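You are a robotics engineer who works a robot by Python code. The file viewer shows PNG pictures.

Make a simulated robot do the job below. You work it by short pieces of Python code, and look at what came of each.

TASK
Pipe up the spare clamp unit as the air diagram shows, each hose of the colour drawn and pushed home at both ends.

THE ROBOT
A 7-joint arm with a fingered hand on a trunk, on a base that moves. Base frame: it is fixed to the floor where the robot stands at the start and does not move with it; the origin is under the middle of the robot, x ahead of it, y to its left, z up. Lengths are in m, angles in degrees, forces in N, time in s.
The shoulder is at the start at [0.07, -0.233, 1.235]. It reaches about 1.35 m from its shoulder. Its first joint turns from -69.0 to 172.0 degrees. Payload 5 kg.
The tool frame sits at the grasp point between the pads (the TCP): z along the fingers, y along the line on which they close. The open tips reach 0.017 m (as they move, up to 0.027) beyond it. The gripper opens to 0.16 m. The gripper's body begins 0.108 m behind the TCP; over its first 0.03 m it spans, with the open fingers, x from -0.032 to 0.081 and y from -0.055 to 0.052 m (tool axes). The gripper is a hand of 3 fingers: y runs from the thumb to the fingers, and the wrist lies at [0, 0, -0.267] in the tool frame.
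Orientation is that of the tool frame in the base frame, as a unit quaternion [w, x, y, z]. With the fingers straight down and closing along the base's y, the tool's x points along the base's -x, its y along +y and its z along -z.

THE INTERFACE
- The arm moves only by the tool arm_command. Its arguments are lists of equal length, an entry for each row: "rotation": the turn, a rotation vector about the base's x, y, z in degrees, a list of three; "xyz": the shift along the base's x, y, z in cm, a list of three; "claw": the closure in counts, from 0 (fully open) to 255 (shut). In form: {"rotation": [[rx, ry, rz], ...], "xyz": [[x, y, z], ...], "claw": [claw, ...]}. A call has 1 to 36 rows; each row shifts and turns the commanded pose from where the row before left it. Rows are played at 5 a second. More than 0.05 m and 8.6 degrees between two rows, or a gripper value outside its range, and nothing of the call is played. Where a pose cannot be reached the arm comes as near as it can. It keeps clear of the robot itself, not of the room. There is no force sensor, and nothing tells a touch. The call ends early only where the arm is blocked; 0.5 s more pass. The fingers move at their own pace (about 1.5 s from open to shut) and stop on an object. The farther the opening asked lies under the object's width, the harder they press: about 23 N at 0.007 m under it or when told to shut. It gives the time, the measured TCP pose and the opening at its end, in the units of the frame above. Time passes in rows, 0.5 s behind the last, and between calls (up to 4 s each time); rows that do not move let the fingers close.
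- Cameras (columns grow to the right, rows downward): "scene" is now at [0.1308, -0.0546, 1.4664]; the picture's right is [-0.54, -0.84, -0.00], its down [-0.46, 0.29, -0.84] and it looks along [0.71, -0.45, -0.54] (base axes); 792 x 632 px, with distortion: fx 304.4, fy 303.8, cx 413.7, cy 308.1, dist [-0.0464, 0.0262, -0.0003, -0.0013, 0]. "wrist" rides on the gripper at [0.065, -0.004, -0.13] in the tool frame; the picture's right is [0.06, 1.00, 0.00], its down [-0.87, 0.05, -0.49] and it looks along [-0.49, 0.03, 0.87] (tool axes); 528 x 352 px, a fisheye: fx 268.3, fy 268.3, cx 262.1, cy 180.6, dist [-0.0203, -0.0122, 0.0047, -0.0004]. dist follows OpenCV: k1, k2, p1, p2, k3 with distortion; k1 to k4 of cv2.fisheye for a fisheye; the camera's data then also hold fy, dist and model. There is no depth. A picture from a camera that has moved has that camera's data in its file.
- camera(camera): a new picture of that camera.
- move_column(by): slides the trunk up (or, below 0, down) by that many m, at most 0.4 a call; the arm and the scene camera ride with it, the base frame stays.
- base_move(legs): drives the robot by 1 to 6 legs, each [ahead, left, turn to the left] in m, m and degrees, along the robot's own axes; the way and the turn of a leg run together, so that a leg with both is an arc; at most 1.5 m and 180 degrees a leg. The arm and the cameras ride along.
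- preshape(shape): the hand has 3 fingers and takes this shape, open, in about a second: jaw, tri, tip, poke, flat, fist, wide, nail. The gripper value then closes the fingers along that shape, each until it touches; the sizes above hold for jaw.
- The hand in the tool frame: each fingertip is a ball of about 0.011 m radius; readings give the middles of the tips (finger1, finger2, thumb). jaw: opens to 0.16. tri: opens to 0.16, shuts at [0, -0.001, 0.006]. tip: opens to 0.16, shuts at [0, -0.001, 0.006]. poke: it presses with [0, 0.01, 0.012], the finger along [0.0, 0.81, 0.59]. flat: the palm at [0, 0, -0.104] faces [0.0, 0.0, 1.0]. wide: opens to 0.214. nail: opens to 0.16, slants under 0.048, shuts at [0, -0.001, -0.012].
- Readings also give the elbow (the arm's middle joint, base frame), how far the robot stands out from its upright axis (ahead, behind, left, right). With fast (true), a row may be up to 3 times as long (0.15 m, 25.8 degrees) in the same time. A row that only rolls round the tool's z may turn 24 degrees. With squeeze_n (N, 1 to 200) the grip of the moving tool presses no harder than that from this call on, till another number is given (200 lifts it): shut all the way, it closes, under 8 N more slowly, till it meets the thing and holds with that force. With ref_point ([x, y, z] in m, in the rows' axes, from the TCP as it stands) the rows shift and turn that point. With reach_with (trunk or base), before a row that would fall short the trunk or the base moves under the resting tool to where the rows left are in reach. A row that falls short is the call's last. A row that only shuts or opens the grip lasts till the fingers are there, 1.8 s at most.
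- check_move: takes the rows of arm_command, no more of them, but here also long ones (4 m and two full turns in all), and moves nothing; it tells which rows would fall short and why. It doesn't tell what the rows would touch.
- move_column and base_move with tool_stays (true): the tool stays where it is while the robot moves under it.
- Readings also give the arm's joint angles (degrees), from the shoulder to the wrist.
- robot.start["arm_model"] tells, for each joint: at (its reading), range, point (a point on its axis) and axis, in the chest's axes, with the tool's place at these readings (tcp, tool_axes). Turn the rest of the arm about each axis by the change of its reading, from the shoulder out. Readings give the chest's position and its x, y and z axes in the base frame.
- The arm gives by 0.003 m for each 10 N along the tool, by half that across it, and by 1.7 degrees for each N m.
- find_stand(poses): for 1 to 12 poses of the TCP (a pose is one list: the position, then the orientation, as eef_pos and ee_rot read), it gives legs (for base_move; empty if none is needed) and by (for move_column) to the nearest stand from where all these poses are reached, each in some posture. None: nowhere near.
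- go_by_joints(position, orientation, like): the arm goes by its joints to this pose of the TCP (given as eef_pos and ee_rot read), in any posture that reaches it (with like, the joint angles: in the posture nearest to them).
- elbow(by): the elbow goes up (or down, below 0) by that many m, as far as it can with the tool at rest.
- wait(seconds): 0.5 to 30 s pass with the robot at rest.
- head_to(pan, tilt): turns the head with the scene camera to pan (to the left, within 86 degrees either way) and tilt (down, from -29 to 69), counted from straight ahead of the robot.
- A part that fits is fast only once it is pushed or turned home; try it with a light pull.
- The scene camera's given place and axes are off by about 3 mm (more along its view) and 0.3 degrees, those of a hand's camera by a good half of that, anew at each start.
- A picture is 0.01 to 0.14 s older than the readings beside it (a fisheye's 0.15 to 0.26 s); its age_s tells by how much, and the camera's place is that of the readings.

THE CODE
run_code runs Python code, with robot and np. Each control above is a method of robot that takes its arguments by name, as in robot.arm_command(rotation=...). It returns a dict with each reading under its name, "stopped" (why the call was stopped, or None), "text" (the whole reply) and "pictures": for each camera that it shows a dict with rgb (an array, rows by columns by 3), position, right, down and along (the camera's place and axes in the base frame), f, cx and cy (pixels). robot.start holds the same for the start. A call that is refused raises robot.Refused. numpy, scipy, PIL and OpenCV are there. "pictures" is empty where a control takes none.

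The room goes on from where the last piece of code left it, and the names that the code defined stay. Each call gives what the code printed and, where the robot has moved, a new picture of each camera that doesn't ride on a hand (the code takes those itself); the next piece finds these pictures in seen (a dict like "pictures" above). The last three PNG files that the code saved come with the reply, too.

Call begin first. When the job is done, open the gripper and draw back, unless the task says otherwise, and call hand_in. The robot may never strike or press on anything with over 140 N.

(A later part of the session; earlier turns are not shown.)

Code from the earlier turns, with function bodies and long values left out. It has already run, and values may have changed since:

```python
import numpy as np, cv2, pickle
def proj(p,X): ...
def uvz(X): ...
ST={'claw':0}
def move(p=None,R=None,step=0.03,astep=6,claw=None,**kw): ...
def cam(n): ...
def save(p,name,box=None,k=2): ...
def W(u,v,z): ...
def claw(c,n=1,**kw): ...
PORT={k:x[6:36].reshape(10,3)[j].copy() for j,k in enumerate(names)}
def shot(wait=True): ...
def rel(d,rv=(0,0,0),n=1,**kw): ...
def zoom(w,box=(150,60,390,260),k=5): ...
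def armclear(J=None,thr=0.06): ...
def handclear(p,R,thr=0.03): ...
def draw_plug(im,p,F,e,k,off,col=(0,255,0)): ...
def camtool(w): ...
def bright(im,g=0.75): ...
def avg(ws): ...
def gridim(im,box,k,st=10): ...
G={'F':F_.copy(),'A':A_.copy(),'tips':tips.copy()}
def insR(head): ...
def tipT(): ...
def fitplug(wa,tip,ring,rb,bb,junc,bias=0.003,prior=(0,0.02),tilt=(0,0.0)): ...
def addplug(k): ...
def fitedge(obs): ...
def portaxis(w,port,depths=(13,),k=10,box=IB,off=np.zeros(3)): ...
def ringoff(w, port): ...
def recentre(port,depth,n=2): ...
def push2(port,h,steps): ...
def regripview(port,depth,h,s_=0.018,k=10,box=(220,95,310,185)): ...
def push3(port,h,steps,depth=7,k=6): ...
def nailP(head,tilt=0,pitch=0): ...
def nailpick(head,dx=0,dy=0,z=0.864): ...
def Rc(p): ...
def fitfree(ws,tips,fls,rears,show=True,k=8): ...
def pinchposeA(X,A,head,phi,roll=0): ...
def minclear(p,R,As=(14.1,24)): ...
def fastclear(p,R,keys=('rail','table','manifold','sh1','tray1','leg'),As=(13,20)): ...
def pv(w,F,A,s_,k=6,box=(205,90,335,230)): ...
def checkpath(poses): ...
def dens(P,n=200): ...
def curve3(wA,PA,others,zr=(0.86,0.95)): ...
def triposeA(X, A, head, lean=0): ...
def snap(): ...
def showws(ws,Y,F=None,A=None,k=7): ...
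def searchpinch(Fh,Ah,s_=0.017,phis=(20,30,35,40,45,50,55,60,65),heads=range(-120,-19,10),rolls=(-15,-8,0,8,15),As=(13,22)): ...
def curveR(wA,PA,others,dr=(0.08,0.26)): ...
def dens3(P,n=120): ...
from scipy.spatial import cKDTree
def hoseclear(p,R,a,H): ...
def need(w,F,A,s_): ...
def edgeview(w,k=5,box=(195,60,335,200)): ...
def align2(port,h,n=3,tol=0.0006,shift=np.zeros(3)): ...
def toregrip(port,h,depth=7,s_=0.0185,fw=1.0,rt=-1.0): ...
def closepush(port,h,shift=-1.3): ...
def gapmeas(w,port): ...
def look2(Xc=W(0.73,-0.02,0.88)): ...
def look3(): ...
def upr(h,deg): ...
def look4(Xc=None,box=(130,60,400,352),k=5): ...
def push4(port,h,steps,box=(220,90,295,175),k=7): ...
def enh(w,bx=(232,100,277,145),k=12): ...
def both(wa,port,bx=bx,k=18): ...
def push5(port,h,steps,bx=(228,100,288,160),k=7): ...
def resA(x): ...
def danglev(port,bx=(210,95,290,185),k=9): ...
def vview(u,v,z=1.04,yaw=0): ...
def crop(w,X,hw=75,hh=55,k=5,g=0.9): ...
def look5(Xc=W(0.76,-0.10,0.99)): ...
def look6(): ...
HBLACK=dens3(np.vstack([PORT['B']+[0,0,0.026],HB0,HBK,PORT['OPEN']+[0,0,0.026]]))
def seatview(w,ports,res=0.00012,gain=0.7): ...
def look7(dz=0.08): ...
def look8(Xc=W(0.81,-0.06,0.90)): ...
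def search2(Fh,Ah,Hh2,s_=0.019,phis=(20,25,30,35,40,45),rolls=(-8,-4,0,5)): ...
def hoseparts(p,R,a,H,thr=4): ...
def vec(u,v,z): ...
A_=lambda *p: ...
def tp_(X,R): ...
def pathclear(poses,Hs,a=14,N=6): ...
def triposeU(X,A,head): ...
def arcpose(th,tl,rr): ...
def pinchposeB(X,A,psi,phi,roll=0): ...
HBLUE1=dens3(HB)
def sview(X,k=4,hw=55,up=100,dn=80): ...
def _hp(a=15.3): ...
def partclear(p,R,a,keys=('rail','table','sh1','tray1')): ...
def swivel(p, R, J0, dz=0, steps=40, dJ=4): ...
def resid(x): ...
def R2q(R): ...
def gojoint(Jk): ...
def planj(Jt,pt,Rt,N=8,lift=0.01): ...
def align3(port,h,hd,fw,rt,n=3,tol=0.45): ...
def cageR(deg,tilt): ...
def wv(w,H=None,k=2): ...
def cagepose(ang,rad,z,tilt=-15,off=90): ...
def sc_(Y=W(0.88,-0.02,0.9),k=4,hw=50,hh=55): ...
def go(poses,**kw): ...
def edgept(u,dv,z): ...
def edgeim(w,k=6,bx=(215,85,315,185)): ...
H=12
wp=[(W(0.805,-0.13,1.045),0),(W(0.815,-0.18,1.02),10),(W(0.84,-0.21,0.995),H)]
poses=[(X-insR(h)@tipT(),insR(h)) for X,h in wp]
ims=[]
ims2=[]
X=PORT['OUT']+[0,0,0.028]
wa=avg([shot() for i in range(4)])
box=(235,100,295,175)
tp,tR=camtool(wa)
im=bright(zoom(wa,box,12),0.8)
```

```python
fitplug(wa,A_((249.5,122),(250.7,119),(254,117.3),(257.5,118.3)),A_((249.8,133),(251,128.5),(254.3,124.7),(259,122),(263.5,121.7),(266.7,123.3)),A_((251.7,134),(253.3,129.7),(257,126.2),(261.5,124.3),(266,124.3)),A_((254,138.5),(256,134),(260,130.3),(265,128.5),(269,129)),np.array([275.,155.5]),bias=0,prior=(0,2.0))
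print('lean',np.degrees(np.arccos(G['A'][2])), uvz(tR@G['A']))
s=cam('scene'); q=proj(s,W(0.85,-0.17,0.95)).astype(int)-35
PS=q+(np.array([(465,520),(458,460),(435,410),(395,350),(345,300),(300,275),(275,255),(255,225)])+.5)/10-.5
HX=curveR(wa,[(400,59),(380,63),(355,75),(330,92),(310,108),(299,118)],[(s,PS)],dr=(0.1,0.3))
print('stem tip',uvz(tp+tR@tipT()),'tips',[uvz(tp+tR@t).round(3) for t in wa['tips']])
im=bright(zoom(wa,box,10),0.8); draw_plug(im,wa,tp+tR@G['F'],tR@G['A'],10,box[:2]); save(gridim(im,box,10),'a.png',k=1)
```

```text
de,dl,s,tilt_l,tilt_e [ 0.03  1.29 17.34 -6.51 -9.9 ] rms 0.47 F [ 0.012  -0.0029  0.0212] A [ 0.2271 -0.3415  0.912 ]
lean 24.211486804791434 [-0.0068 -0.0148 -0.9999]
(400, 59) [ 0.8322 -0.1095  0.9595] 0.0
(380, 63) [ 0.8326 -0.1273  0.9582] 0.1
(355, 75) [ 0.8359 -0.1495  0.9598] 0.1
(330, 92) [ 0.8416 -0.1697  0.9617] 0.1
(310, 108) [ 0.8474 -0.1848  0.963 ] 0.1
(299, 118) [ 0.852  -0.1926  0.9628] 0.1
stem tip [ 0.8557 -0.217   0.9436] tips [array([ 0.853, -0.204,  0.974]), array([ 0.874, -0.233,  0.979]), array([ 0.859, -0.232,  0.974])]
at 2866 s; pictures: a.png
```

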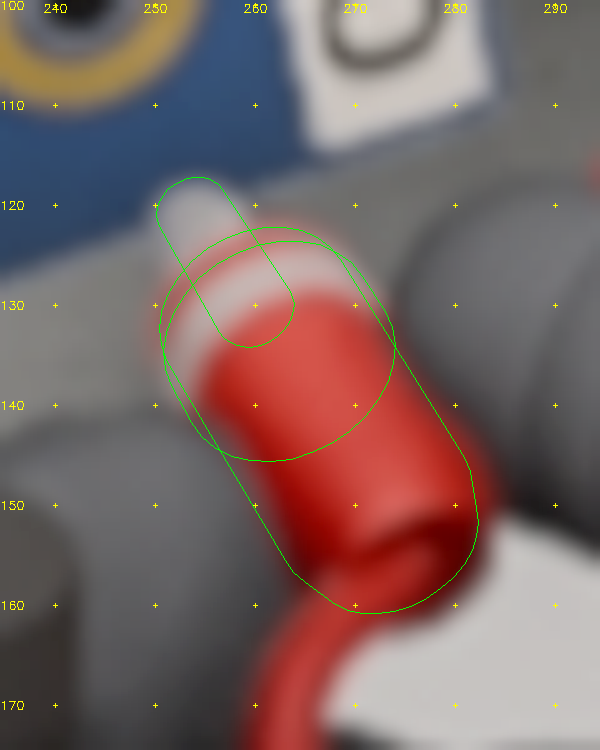

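```python
move(ST['p']+ST['R']@tipT()-insR(H)@tipT(),insR(H))
align3('OUT',10,H,0.4,0.0,n=3)
align3('OUT',3.0,H,0.4,0.0,n=3)
push5('OUT',H,[(0,0,0),(0,0,-2)],bx=(230,95,300,165),k=9)
```

```text
at [ 0.718  -0.5244  0.98  ] err mm [-1.4 -1.3  0.1] deg 0.3 w 0.0001 J [96.1, 20.9, -126.9, 74.1, -47.8, 36.5, -10.3]
rel [ 1.4 -1.5 27.3] px [243.6  99.9]
rel [-0.  -1.6 10.5] px [251.1 111.8]
rel [-0.6  0.4 11.8] px [248.3 112.9]
rel [ 2.9 -0.1  7.5] px [248.7 111.8]
rel [ 2.9 -0.1  7.4] px [248.7 111.9]
rel [-0.4  0.5  4.7] px [251.5 118. ]
rel [-0.2 -0.1  3.6] px [252.2 118. ]
rel [0.9 0.1 3.6] px [251.4 116.9]
tip rel ring [0.9 0.1 3.5] dz 0.0 ring px [251.4 116.9] [[0.0151, 0.014, 0.0079], [-0.0149, -0.0058, 0.0024], [-0.0002, -0.0103, 0.0027]]
tip rel ring [ 1.  -0.2  1.6] dz -0.9 ring px [252.6 118. ] [[0.0151, 0.014, 0.0079], [-0.0149, -0.0058, 0.0024], [-0.0002, -0.0103, 0.0027]]
at 2882 s; pictures: scene, a.png
```

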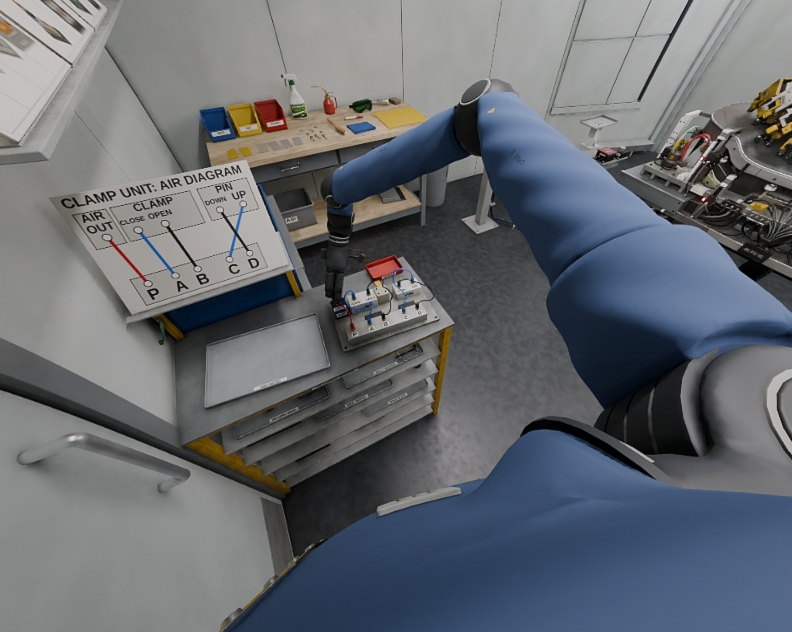

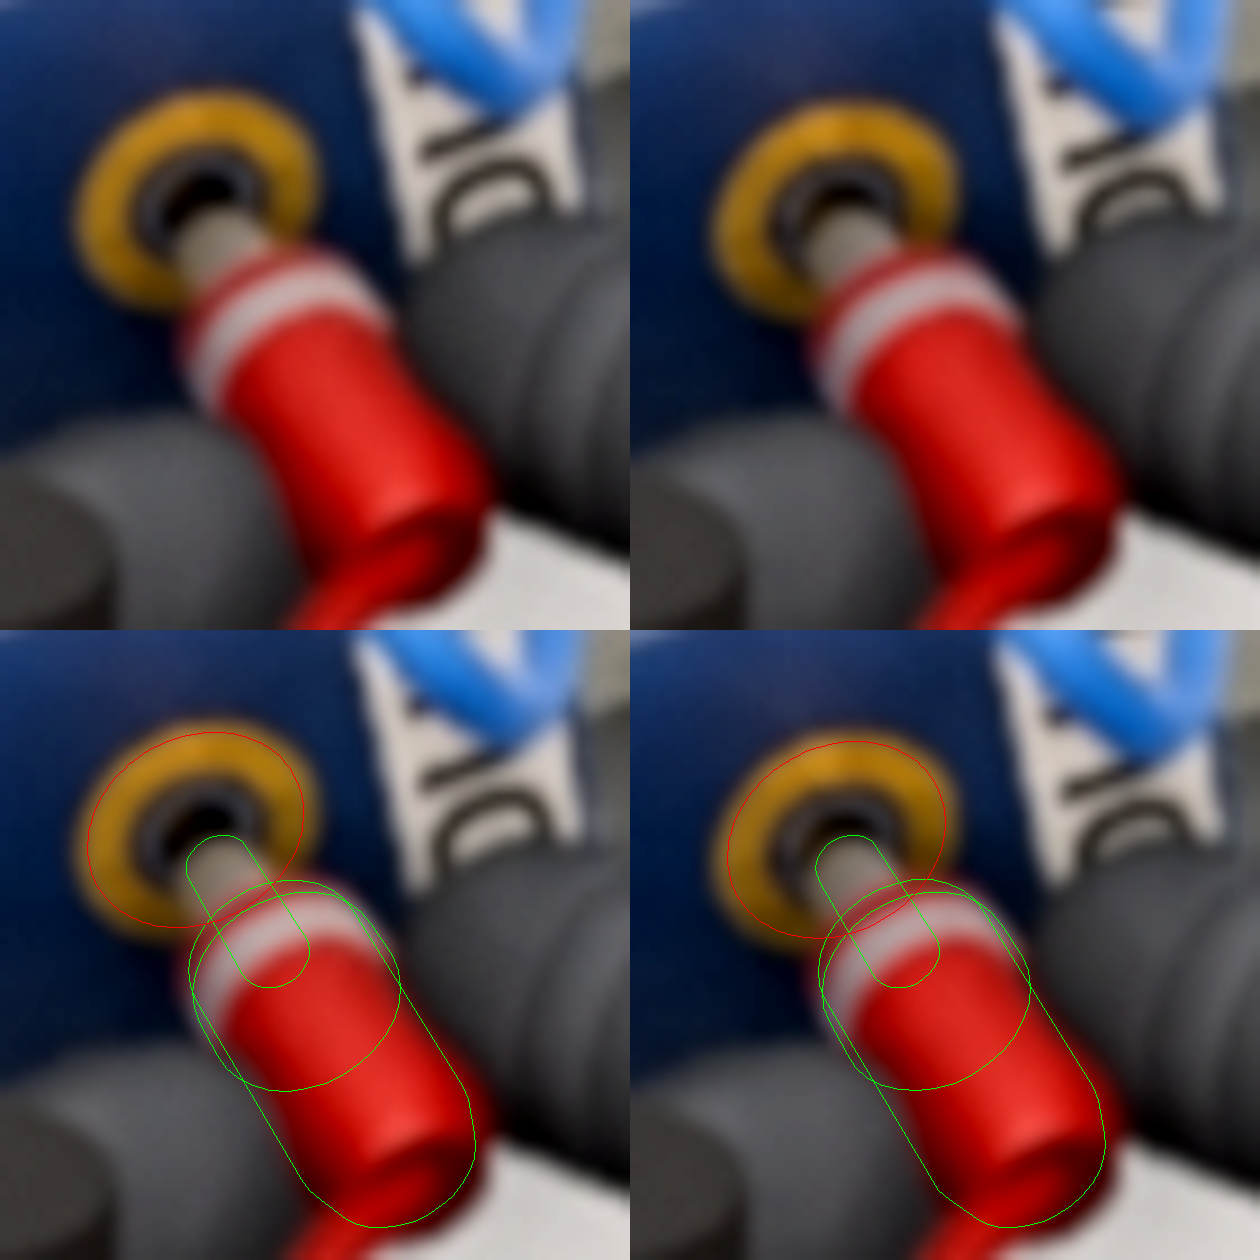

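```python
push5('OUT',H,[(-0.3,0,-2),(0,0,-2),(0,0,-2)],bx=(230,95,295,165),k=8)
```

```text
tip rel ring [ 0.7 -0.5 -0.7] dz -2.6 ring px [254.1 119.8] [[0.0151, 0.014, 0.0079], [-0.0149, -0.0058, 0.0024], [-0.0002, -0.0103, 0.0027]]
tip rel ring [ 1.5 -0.3 -3.3] dz -2.5 ring px [254.7 121. ] [[0.0151, 0.014, 0.0079], [-0.0149, -0.0058, 0.0024], [-0.0002, -0.0103, 0.0027]]
tip rel ring [ 0.3  0.5 -3.3] dz -0.9 ring px [254.3 123. ] [[0.0151, 0.014, 0.0079], [-0.0149, -0.0058, 0.0024], [-0.0002, -0.0103, 0.0027]]
at 2888 s; pictures: scene, a.png
```

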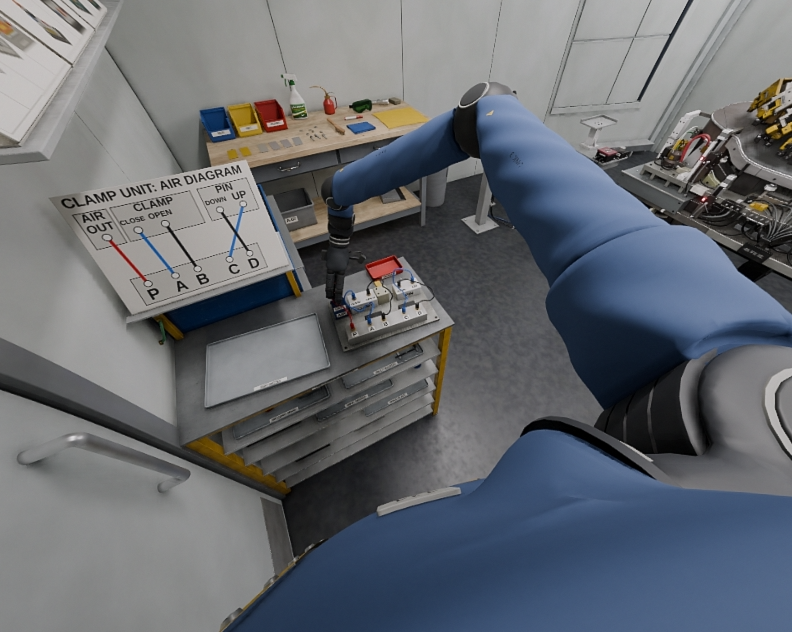

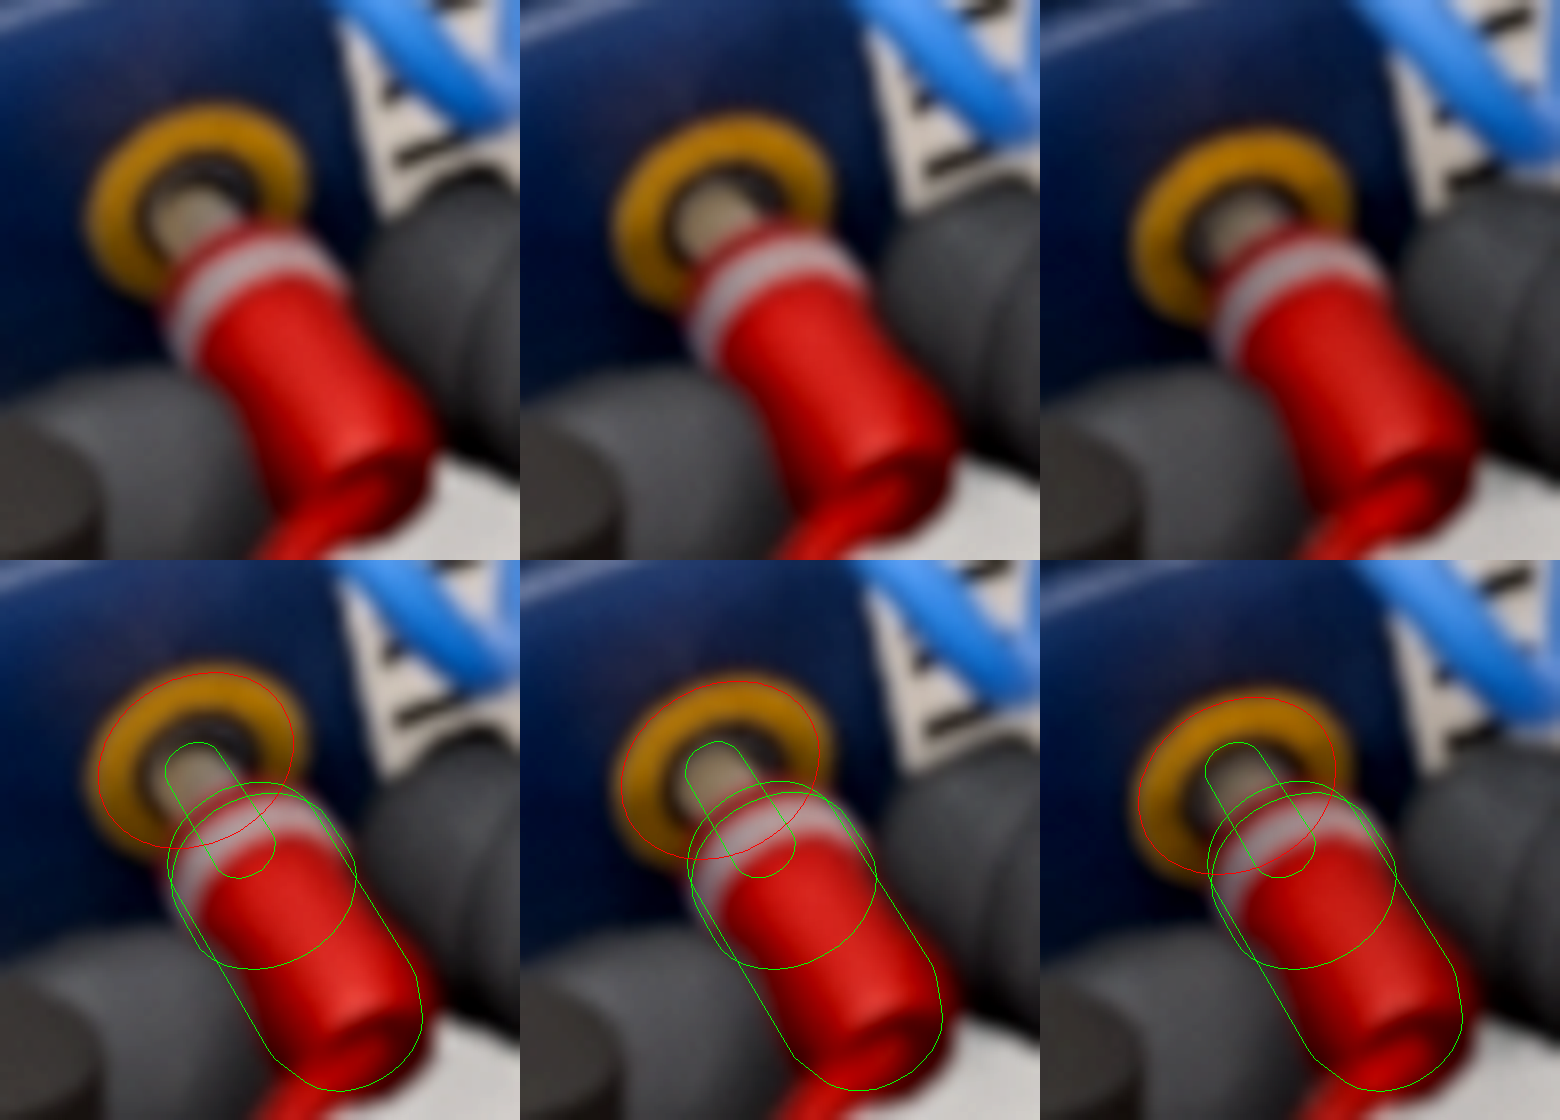

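```python
push5('OUT',H,[(0,0,-2)],bx=(230,95,295,165),k=8)
claw(255,n=2,squeeze_n=30)
push5('OUT',H,[(0,0,-2.2),(0,0,-2.3),(0,0,-2.3)],bx=(230,95,295,165),k=8)
w=shot(); save(w['rgb'],'b.png',k=2)
```

```text
tip rel ring [ 0.7 -0.1 -5.6] dz -1.6 ring px [255.9 123.9] [[0.0151, 0.014, 0.0079], [-0.0149, -0.0058, 0.0024], [-0.0002, -0.0103, 0.0027]]
claw 255 w 0.0001 [[0.0151, 0.014, 0.0079], [-0.0149, -0.0058, 0.0024], [-0.0002, -0.0103, 0.0027]]
tip rel ring [-0.1 -0.2 -6.3] dz -1.4 ring px [256.9 125.2] [[0.0151, 0.014, 0.0079], [-0.0149, -0.0058, 0.0024], [-0.0002, -0.0103, 0.0027]]
tip rel ring [ 1.2  0.2 -9.1] dz -1.3 ring px [256.9 126.5] [[0.0151, 0.014, 0.0079], [-0.0149, -0.0058, 0.0024], [-0.0002, -0.0103, 0.0027]]
tip rel ring [ 0.8 -0.1 -9.8] dz -2.4 ring px [258.  127.2] [[0.0148, 0.0142, 0.0086], [-0.0149, -0.0058, 0.0024], [-0.0002, -0.0103, 0.0027]]
at 2895 s; pictures: scene, a.png, b.png
```

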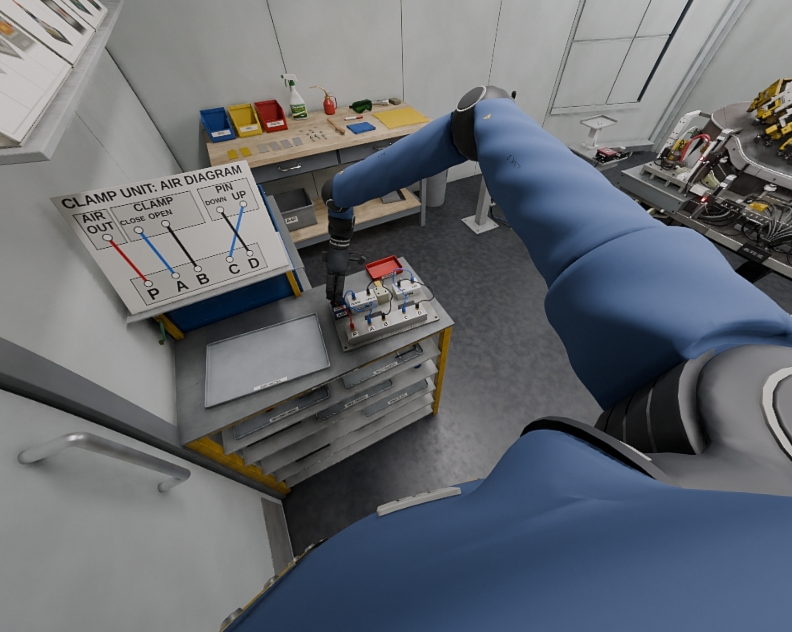

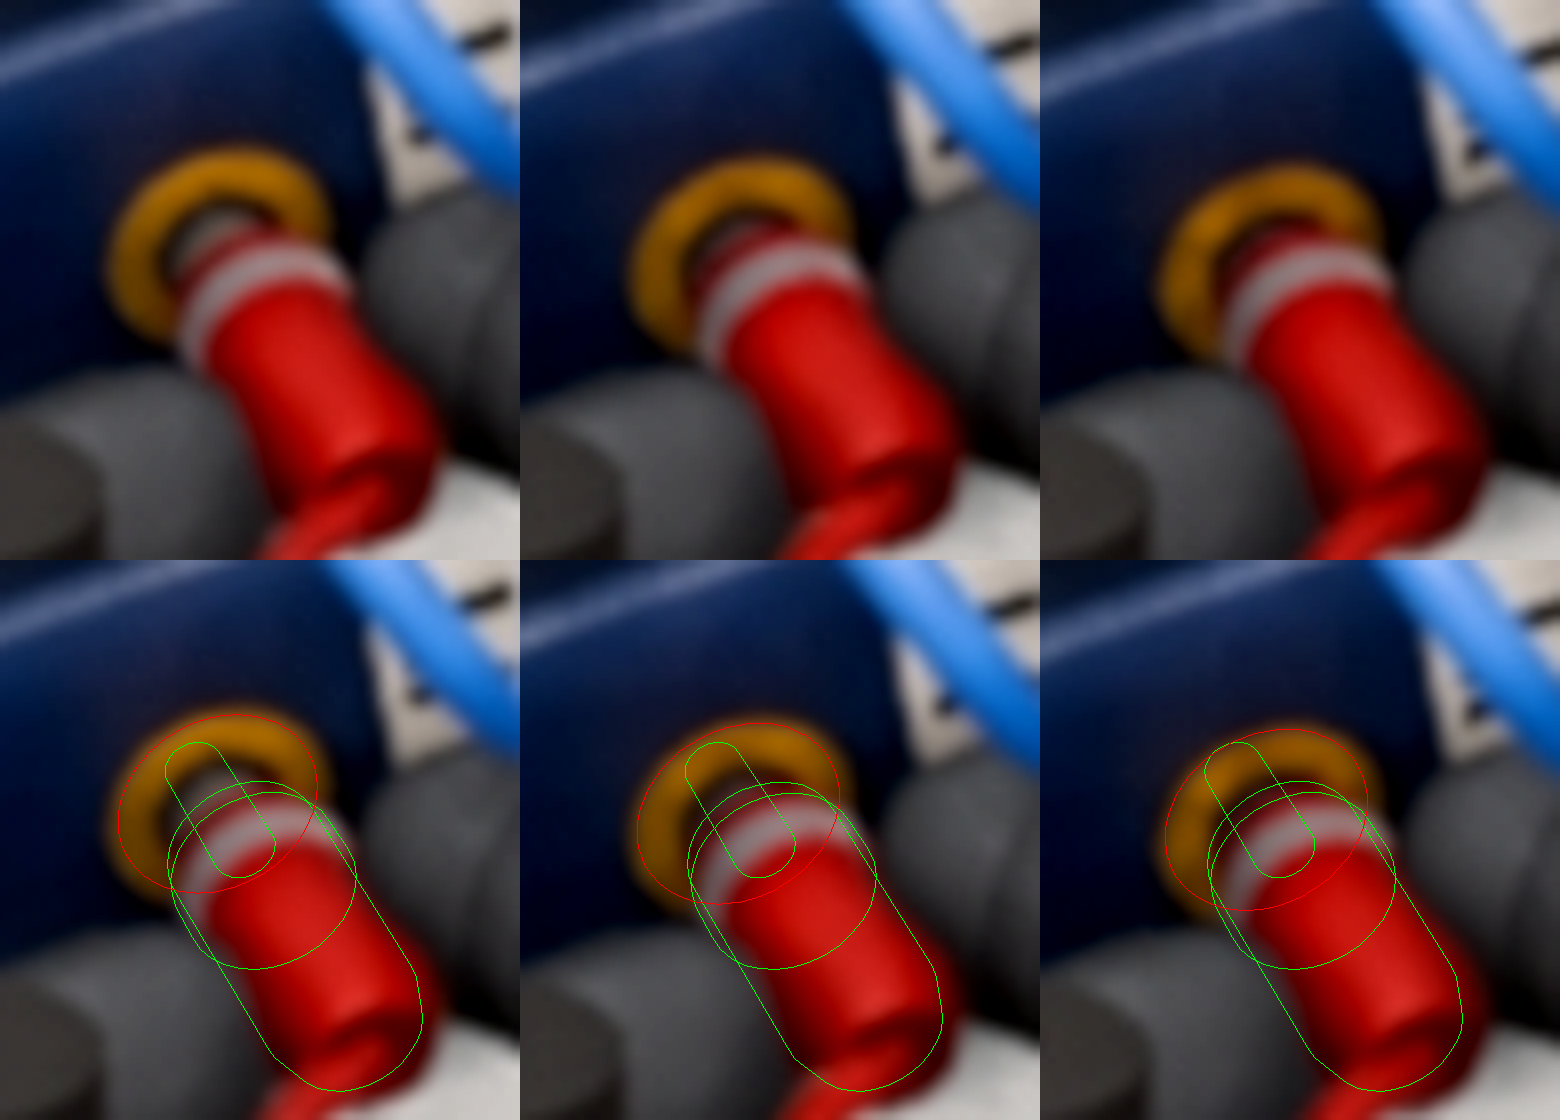

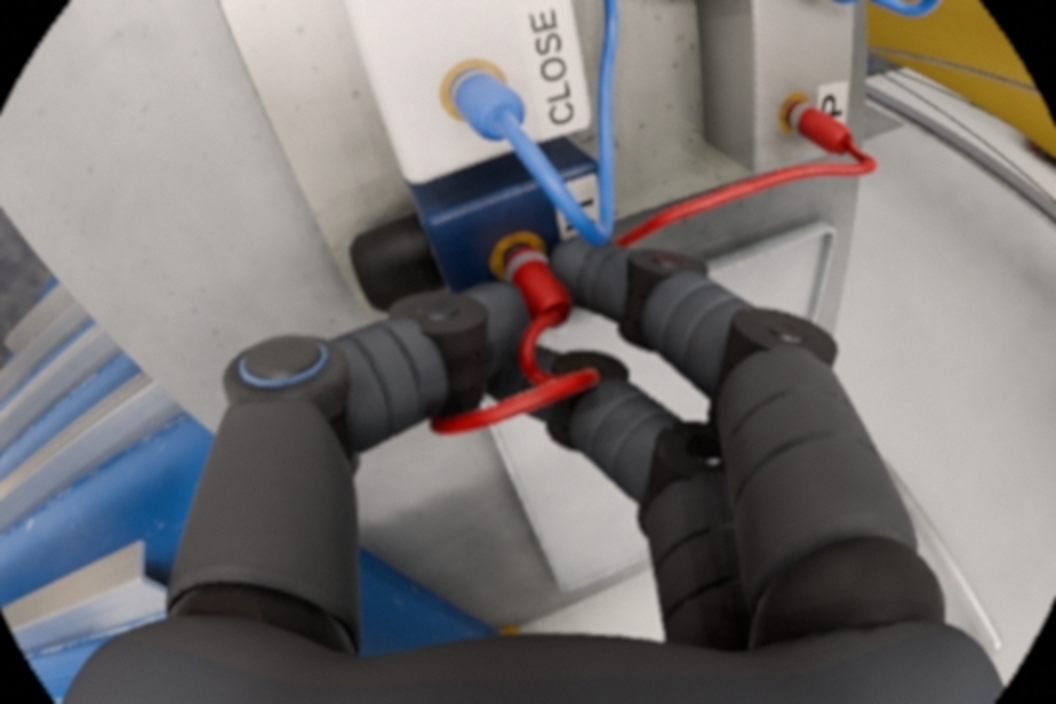

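```python
push5('OUT',H,[(0,0.2,-2.0),(0,0,-1.5),(0,0,-1.5)],bx=(230,95,295,165),k=8)
```

```text
tip rel ring [  0.6  -0.  -10.9] dz -0.8 ring px [258.7 128.4] [[0.0148, 0.0142, 0.0086], [-0.0149, -0.0058, 0.0024], [0.0002, -0.0088, 0.0028]]
tip rel ring [  0.4  -0.1 -11.4] dz -0.4 ring px [259.2 128.9] [[0.0148, 0.0142, 0.0086], [-0.0149, -0.0058, 0.0024], [0.0002, -0.0088, 0.0028]]
tip rel ring [  0.2  -0.7 -14.5] dz -3.4 ring px [261.6 131.3] [[0.0148, 0.0142, 0.0086], [-0.0149, -0.0058, 0.0024], [0.0002, -0.0088, 0.0028]]
at 2900 s; pictures: scene, a.png
```

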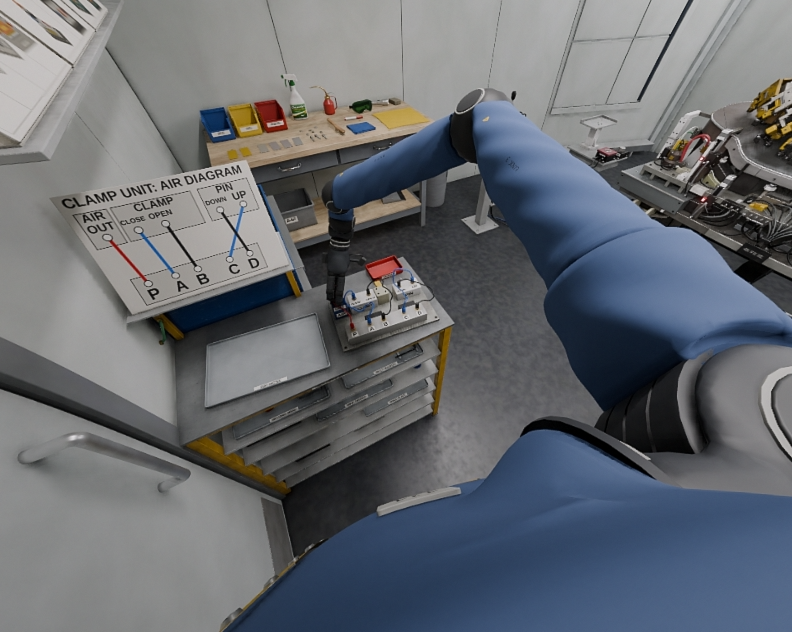

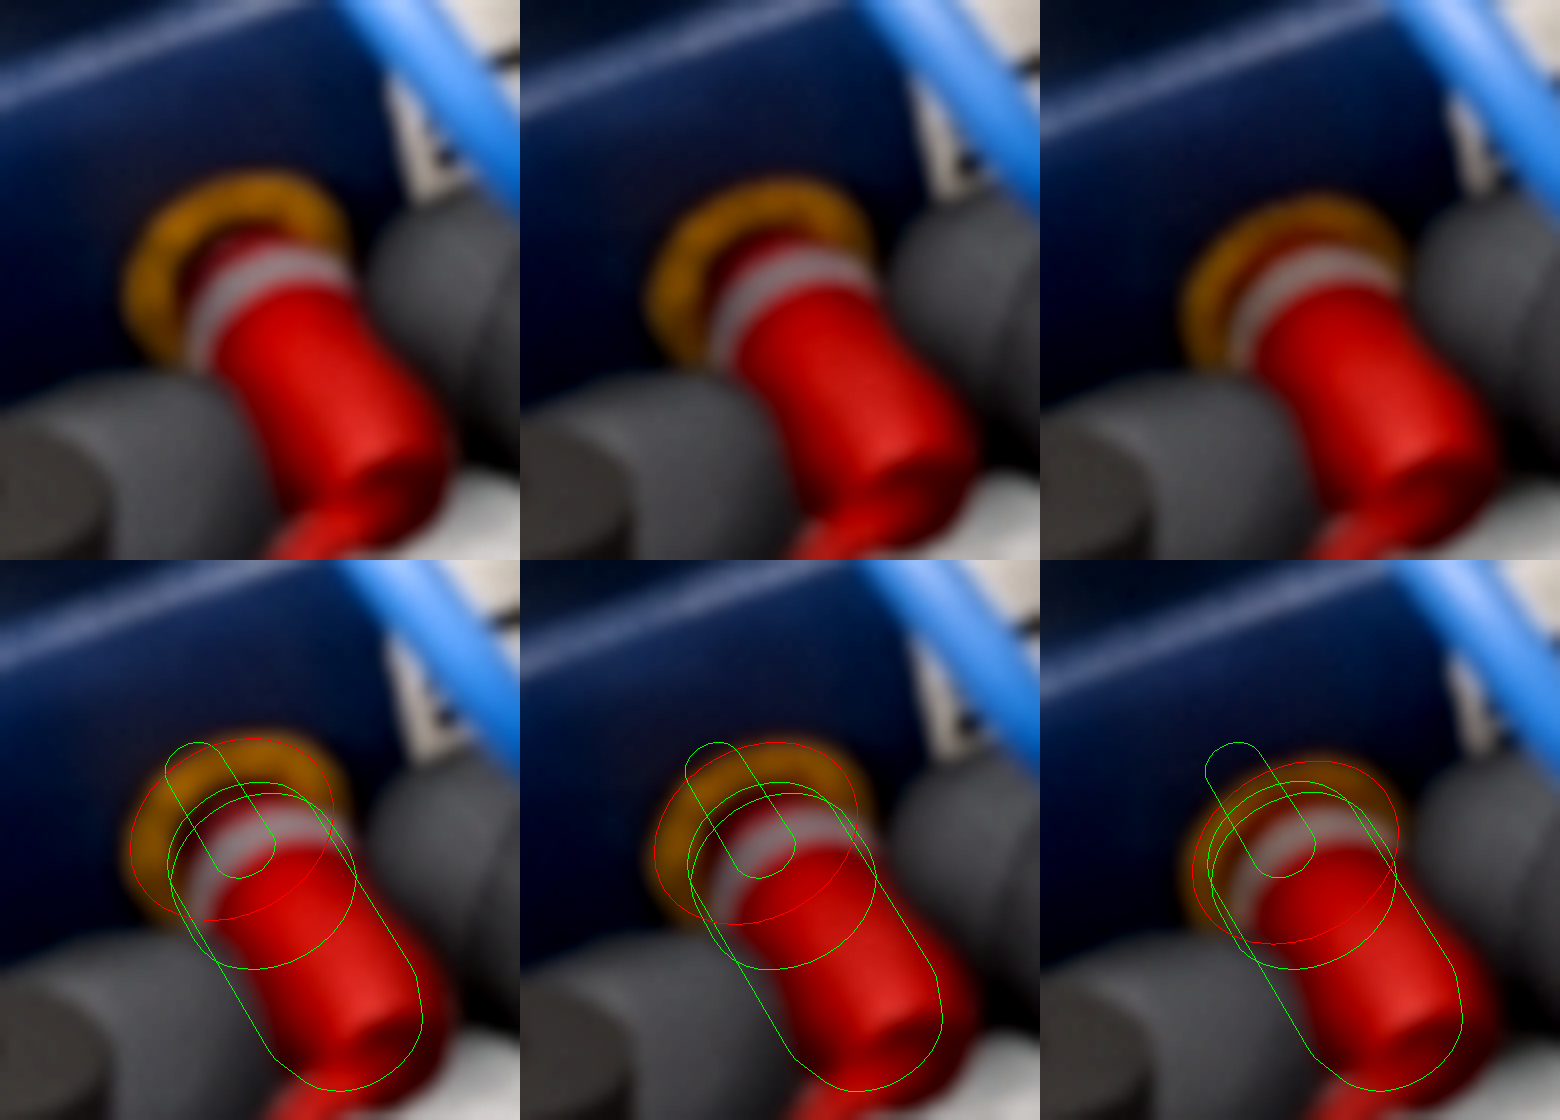

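```python
push5('OUT',H,[(0,0.3,-1.5),(0,0,-1.5),(0,0.3,6.0),(0,0,3.5)],bx=(232,100,292,165),k=7)
```

```text
tip rel ring [  0.8  -0.7 -15.8] dz 0.2 ring px [261.9 131.8] [[0.0148, 0.0142, 0.0086], [-0.0149, -0.0058, 0.0024], [0.0002, -0.0088, 0.0028]]
tip rel ring [  0.8  -0.4 -16.1] dz -0.3 ring px [261.7 132.2] [[0.0148, 0.0142, 0.0086], [-0.0149, -0.0058, 0.0024], [0.0003, -0.01, 0.0018]]
tip rel ring [  0.9  -0.6 -15.3] dz 0.8 ring px [261.4 131.4] [[0.0148, 0.0142, 0.0086], [-0.0149, -0.0058, 0.0024], [0.0003, -0.0091, 0.0026]]
tip rel ring [  0.8   0.2 -13.9] dz 0.0 ring px [259.6 130.9] [[0.0144, 0.0137, 0.0084], [-0.0155, -0.0051, 0.0019], [-0.0005, -0.0098, 0.0033]]
at 2906 s; pictures: scene, a.png
```

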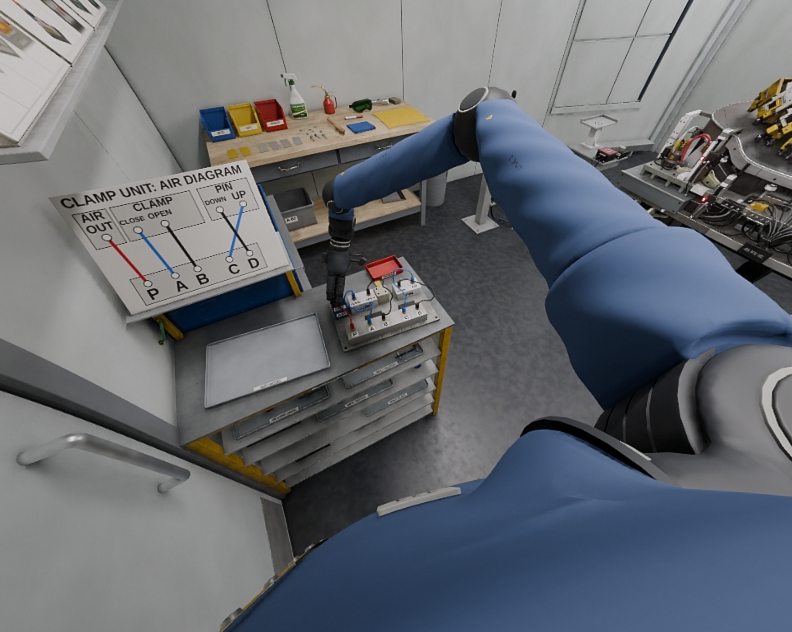

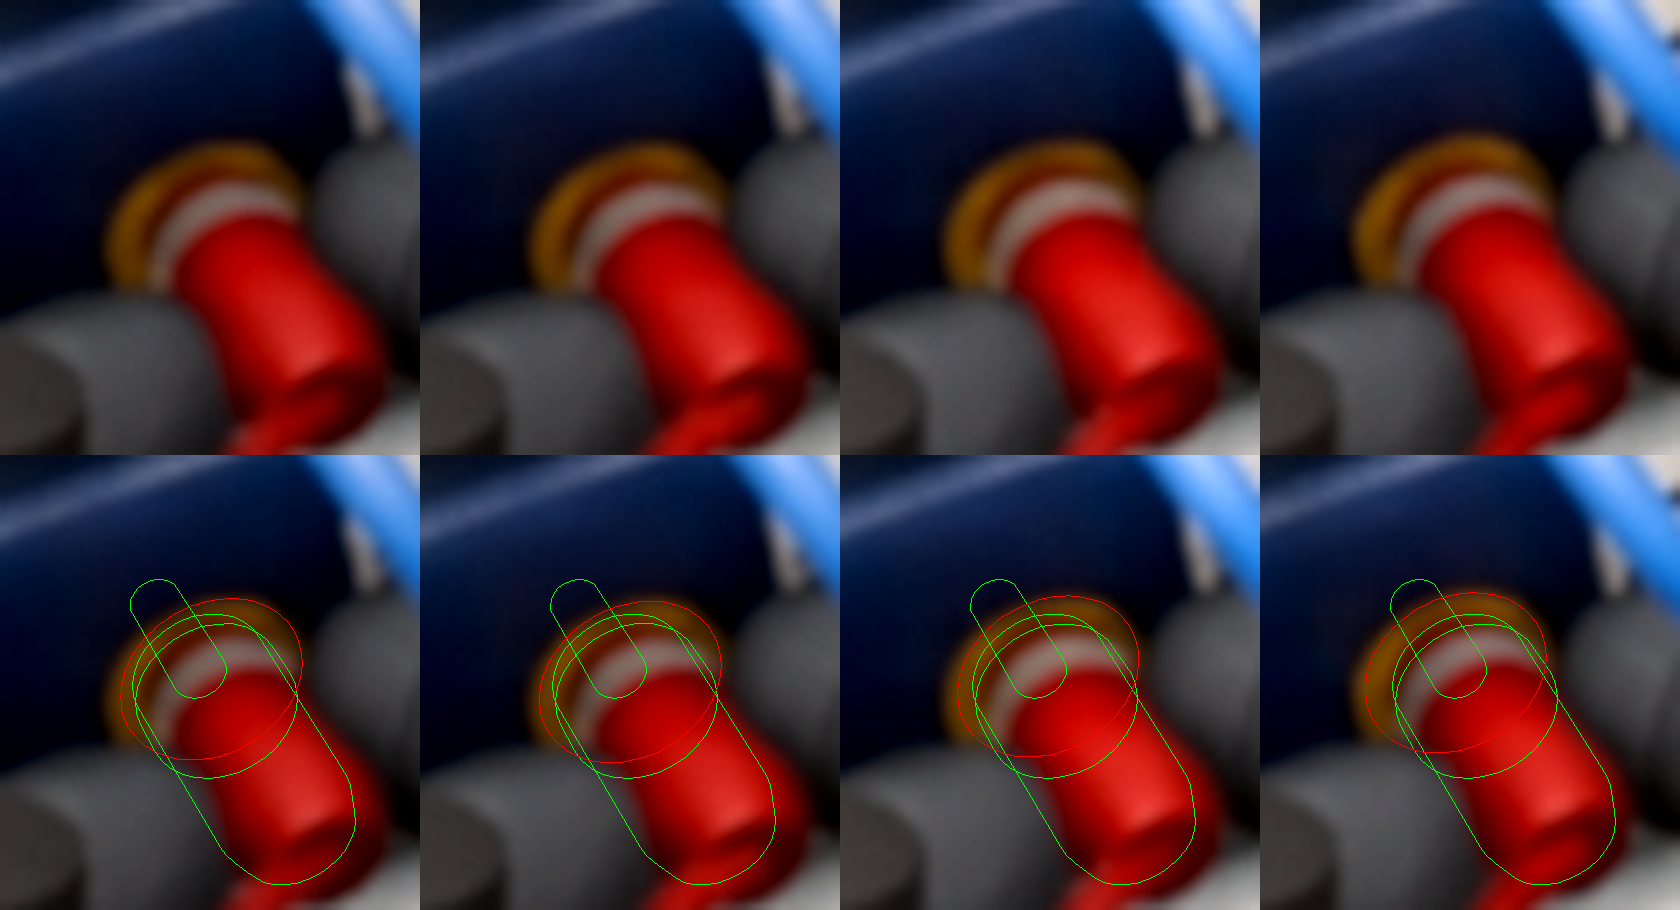

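```python
rel([0,0,-0.0075],n=2); rel([0,0,0.004],n=2); claw(255,n=2,squeeze_n=5)
ims=[]
for cl,dz in ((238,0.001),(228,0.002),(217,0.003),(206,0.003)):
    ST['claw']=cl; rel([0,0,dz],n=2)
    if cl in (228,206): w=shot(); ims.append(bright(zoom(w,(170,90,350,260),4),0.8))
save(np.hstack(ims),'a.png',k=1); save(w['rgb'],'b.png',k=2); print(ST['r']['fingertips'])
save(sc_(W(0.85,-0.19,0.94),k=10,hw=35,hh=35),'c.png',k=1)
```

```text
claw 255 w 0.0001 [[0.0149, 0.0141, 0.0092], [-0.0152, -0.0027, 0.0036], [0.0001, -0.0102, 0.003]]
[[0.0148, 0.0266, 0.0064], [-0.0151, 0.0261, 0.0068], [0.0006, -0.0287, 0.0044]]
at 2913 s; pictures: scene, a.png, b.png, c.png
```

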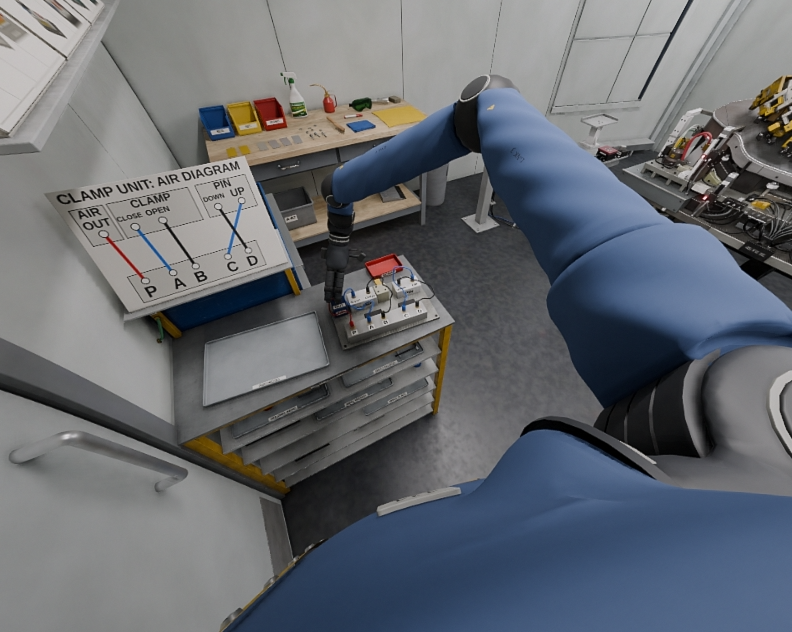

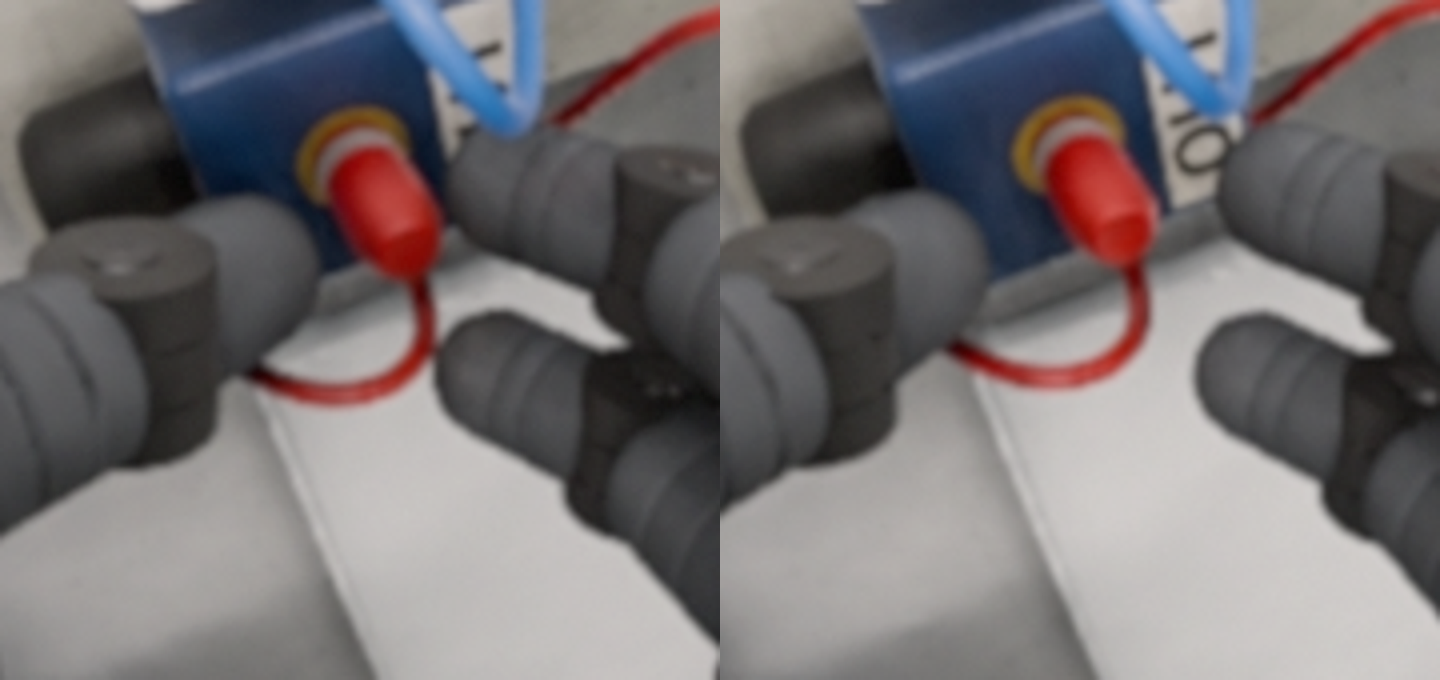

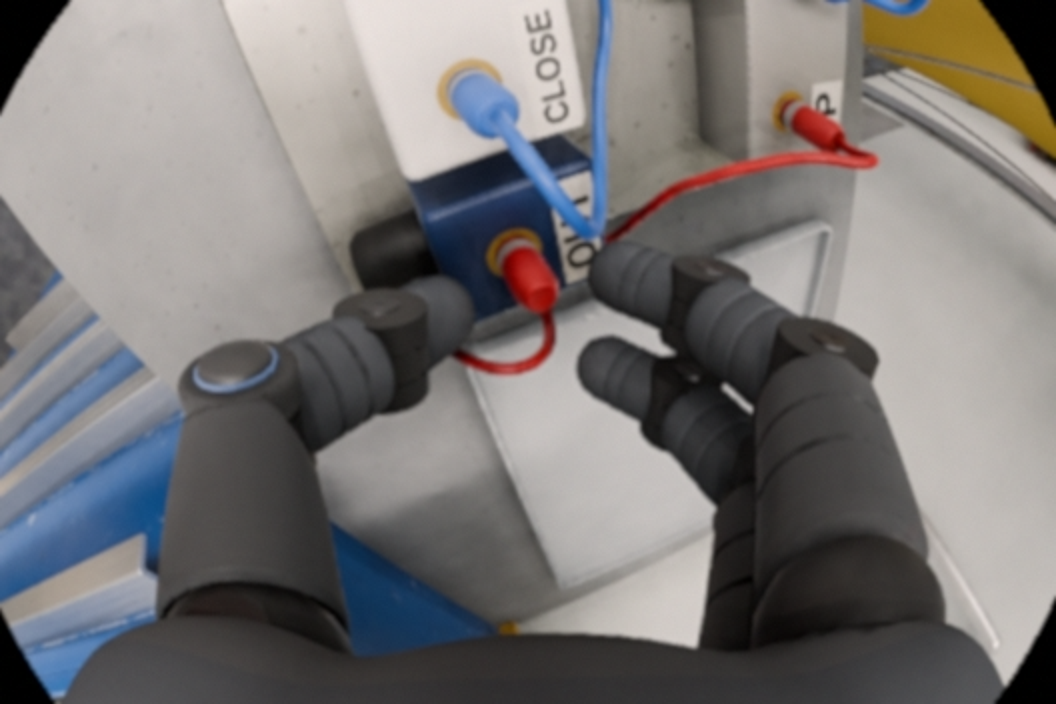

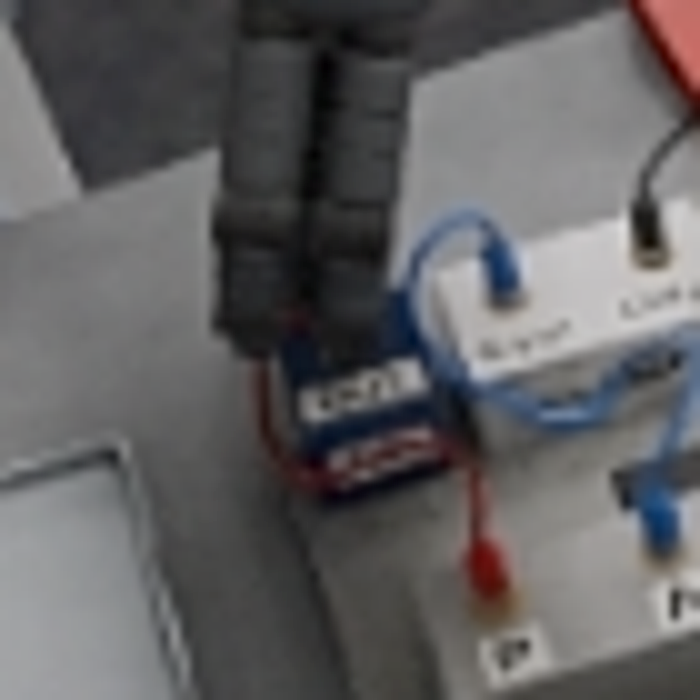

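```python
rel([0,0,0.025],n=5); w1=shot(); rel([0,0,0.06],n=5); addplug('OUT'); w=shot(); save(np.vstack([w1['rgb'],w['rgb']]),'b.png',k=2); print(ST['r']['joint angles'],armclear(thr=0.08),handclear(ST['p'],ST['R'],0.06))
```

```text
[99.9, 22.2, -126.2, 77.1, -49.8, 37.7, -9.2] {} {}
at 2917 s; pictures: scene, b.png
```

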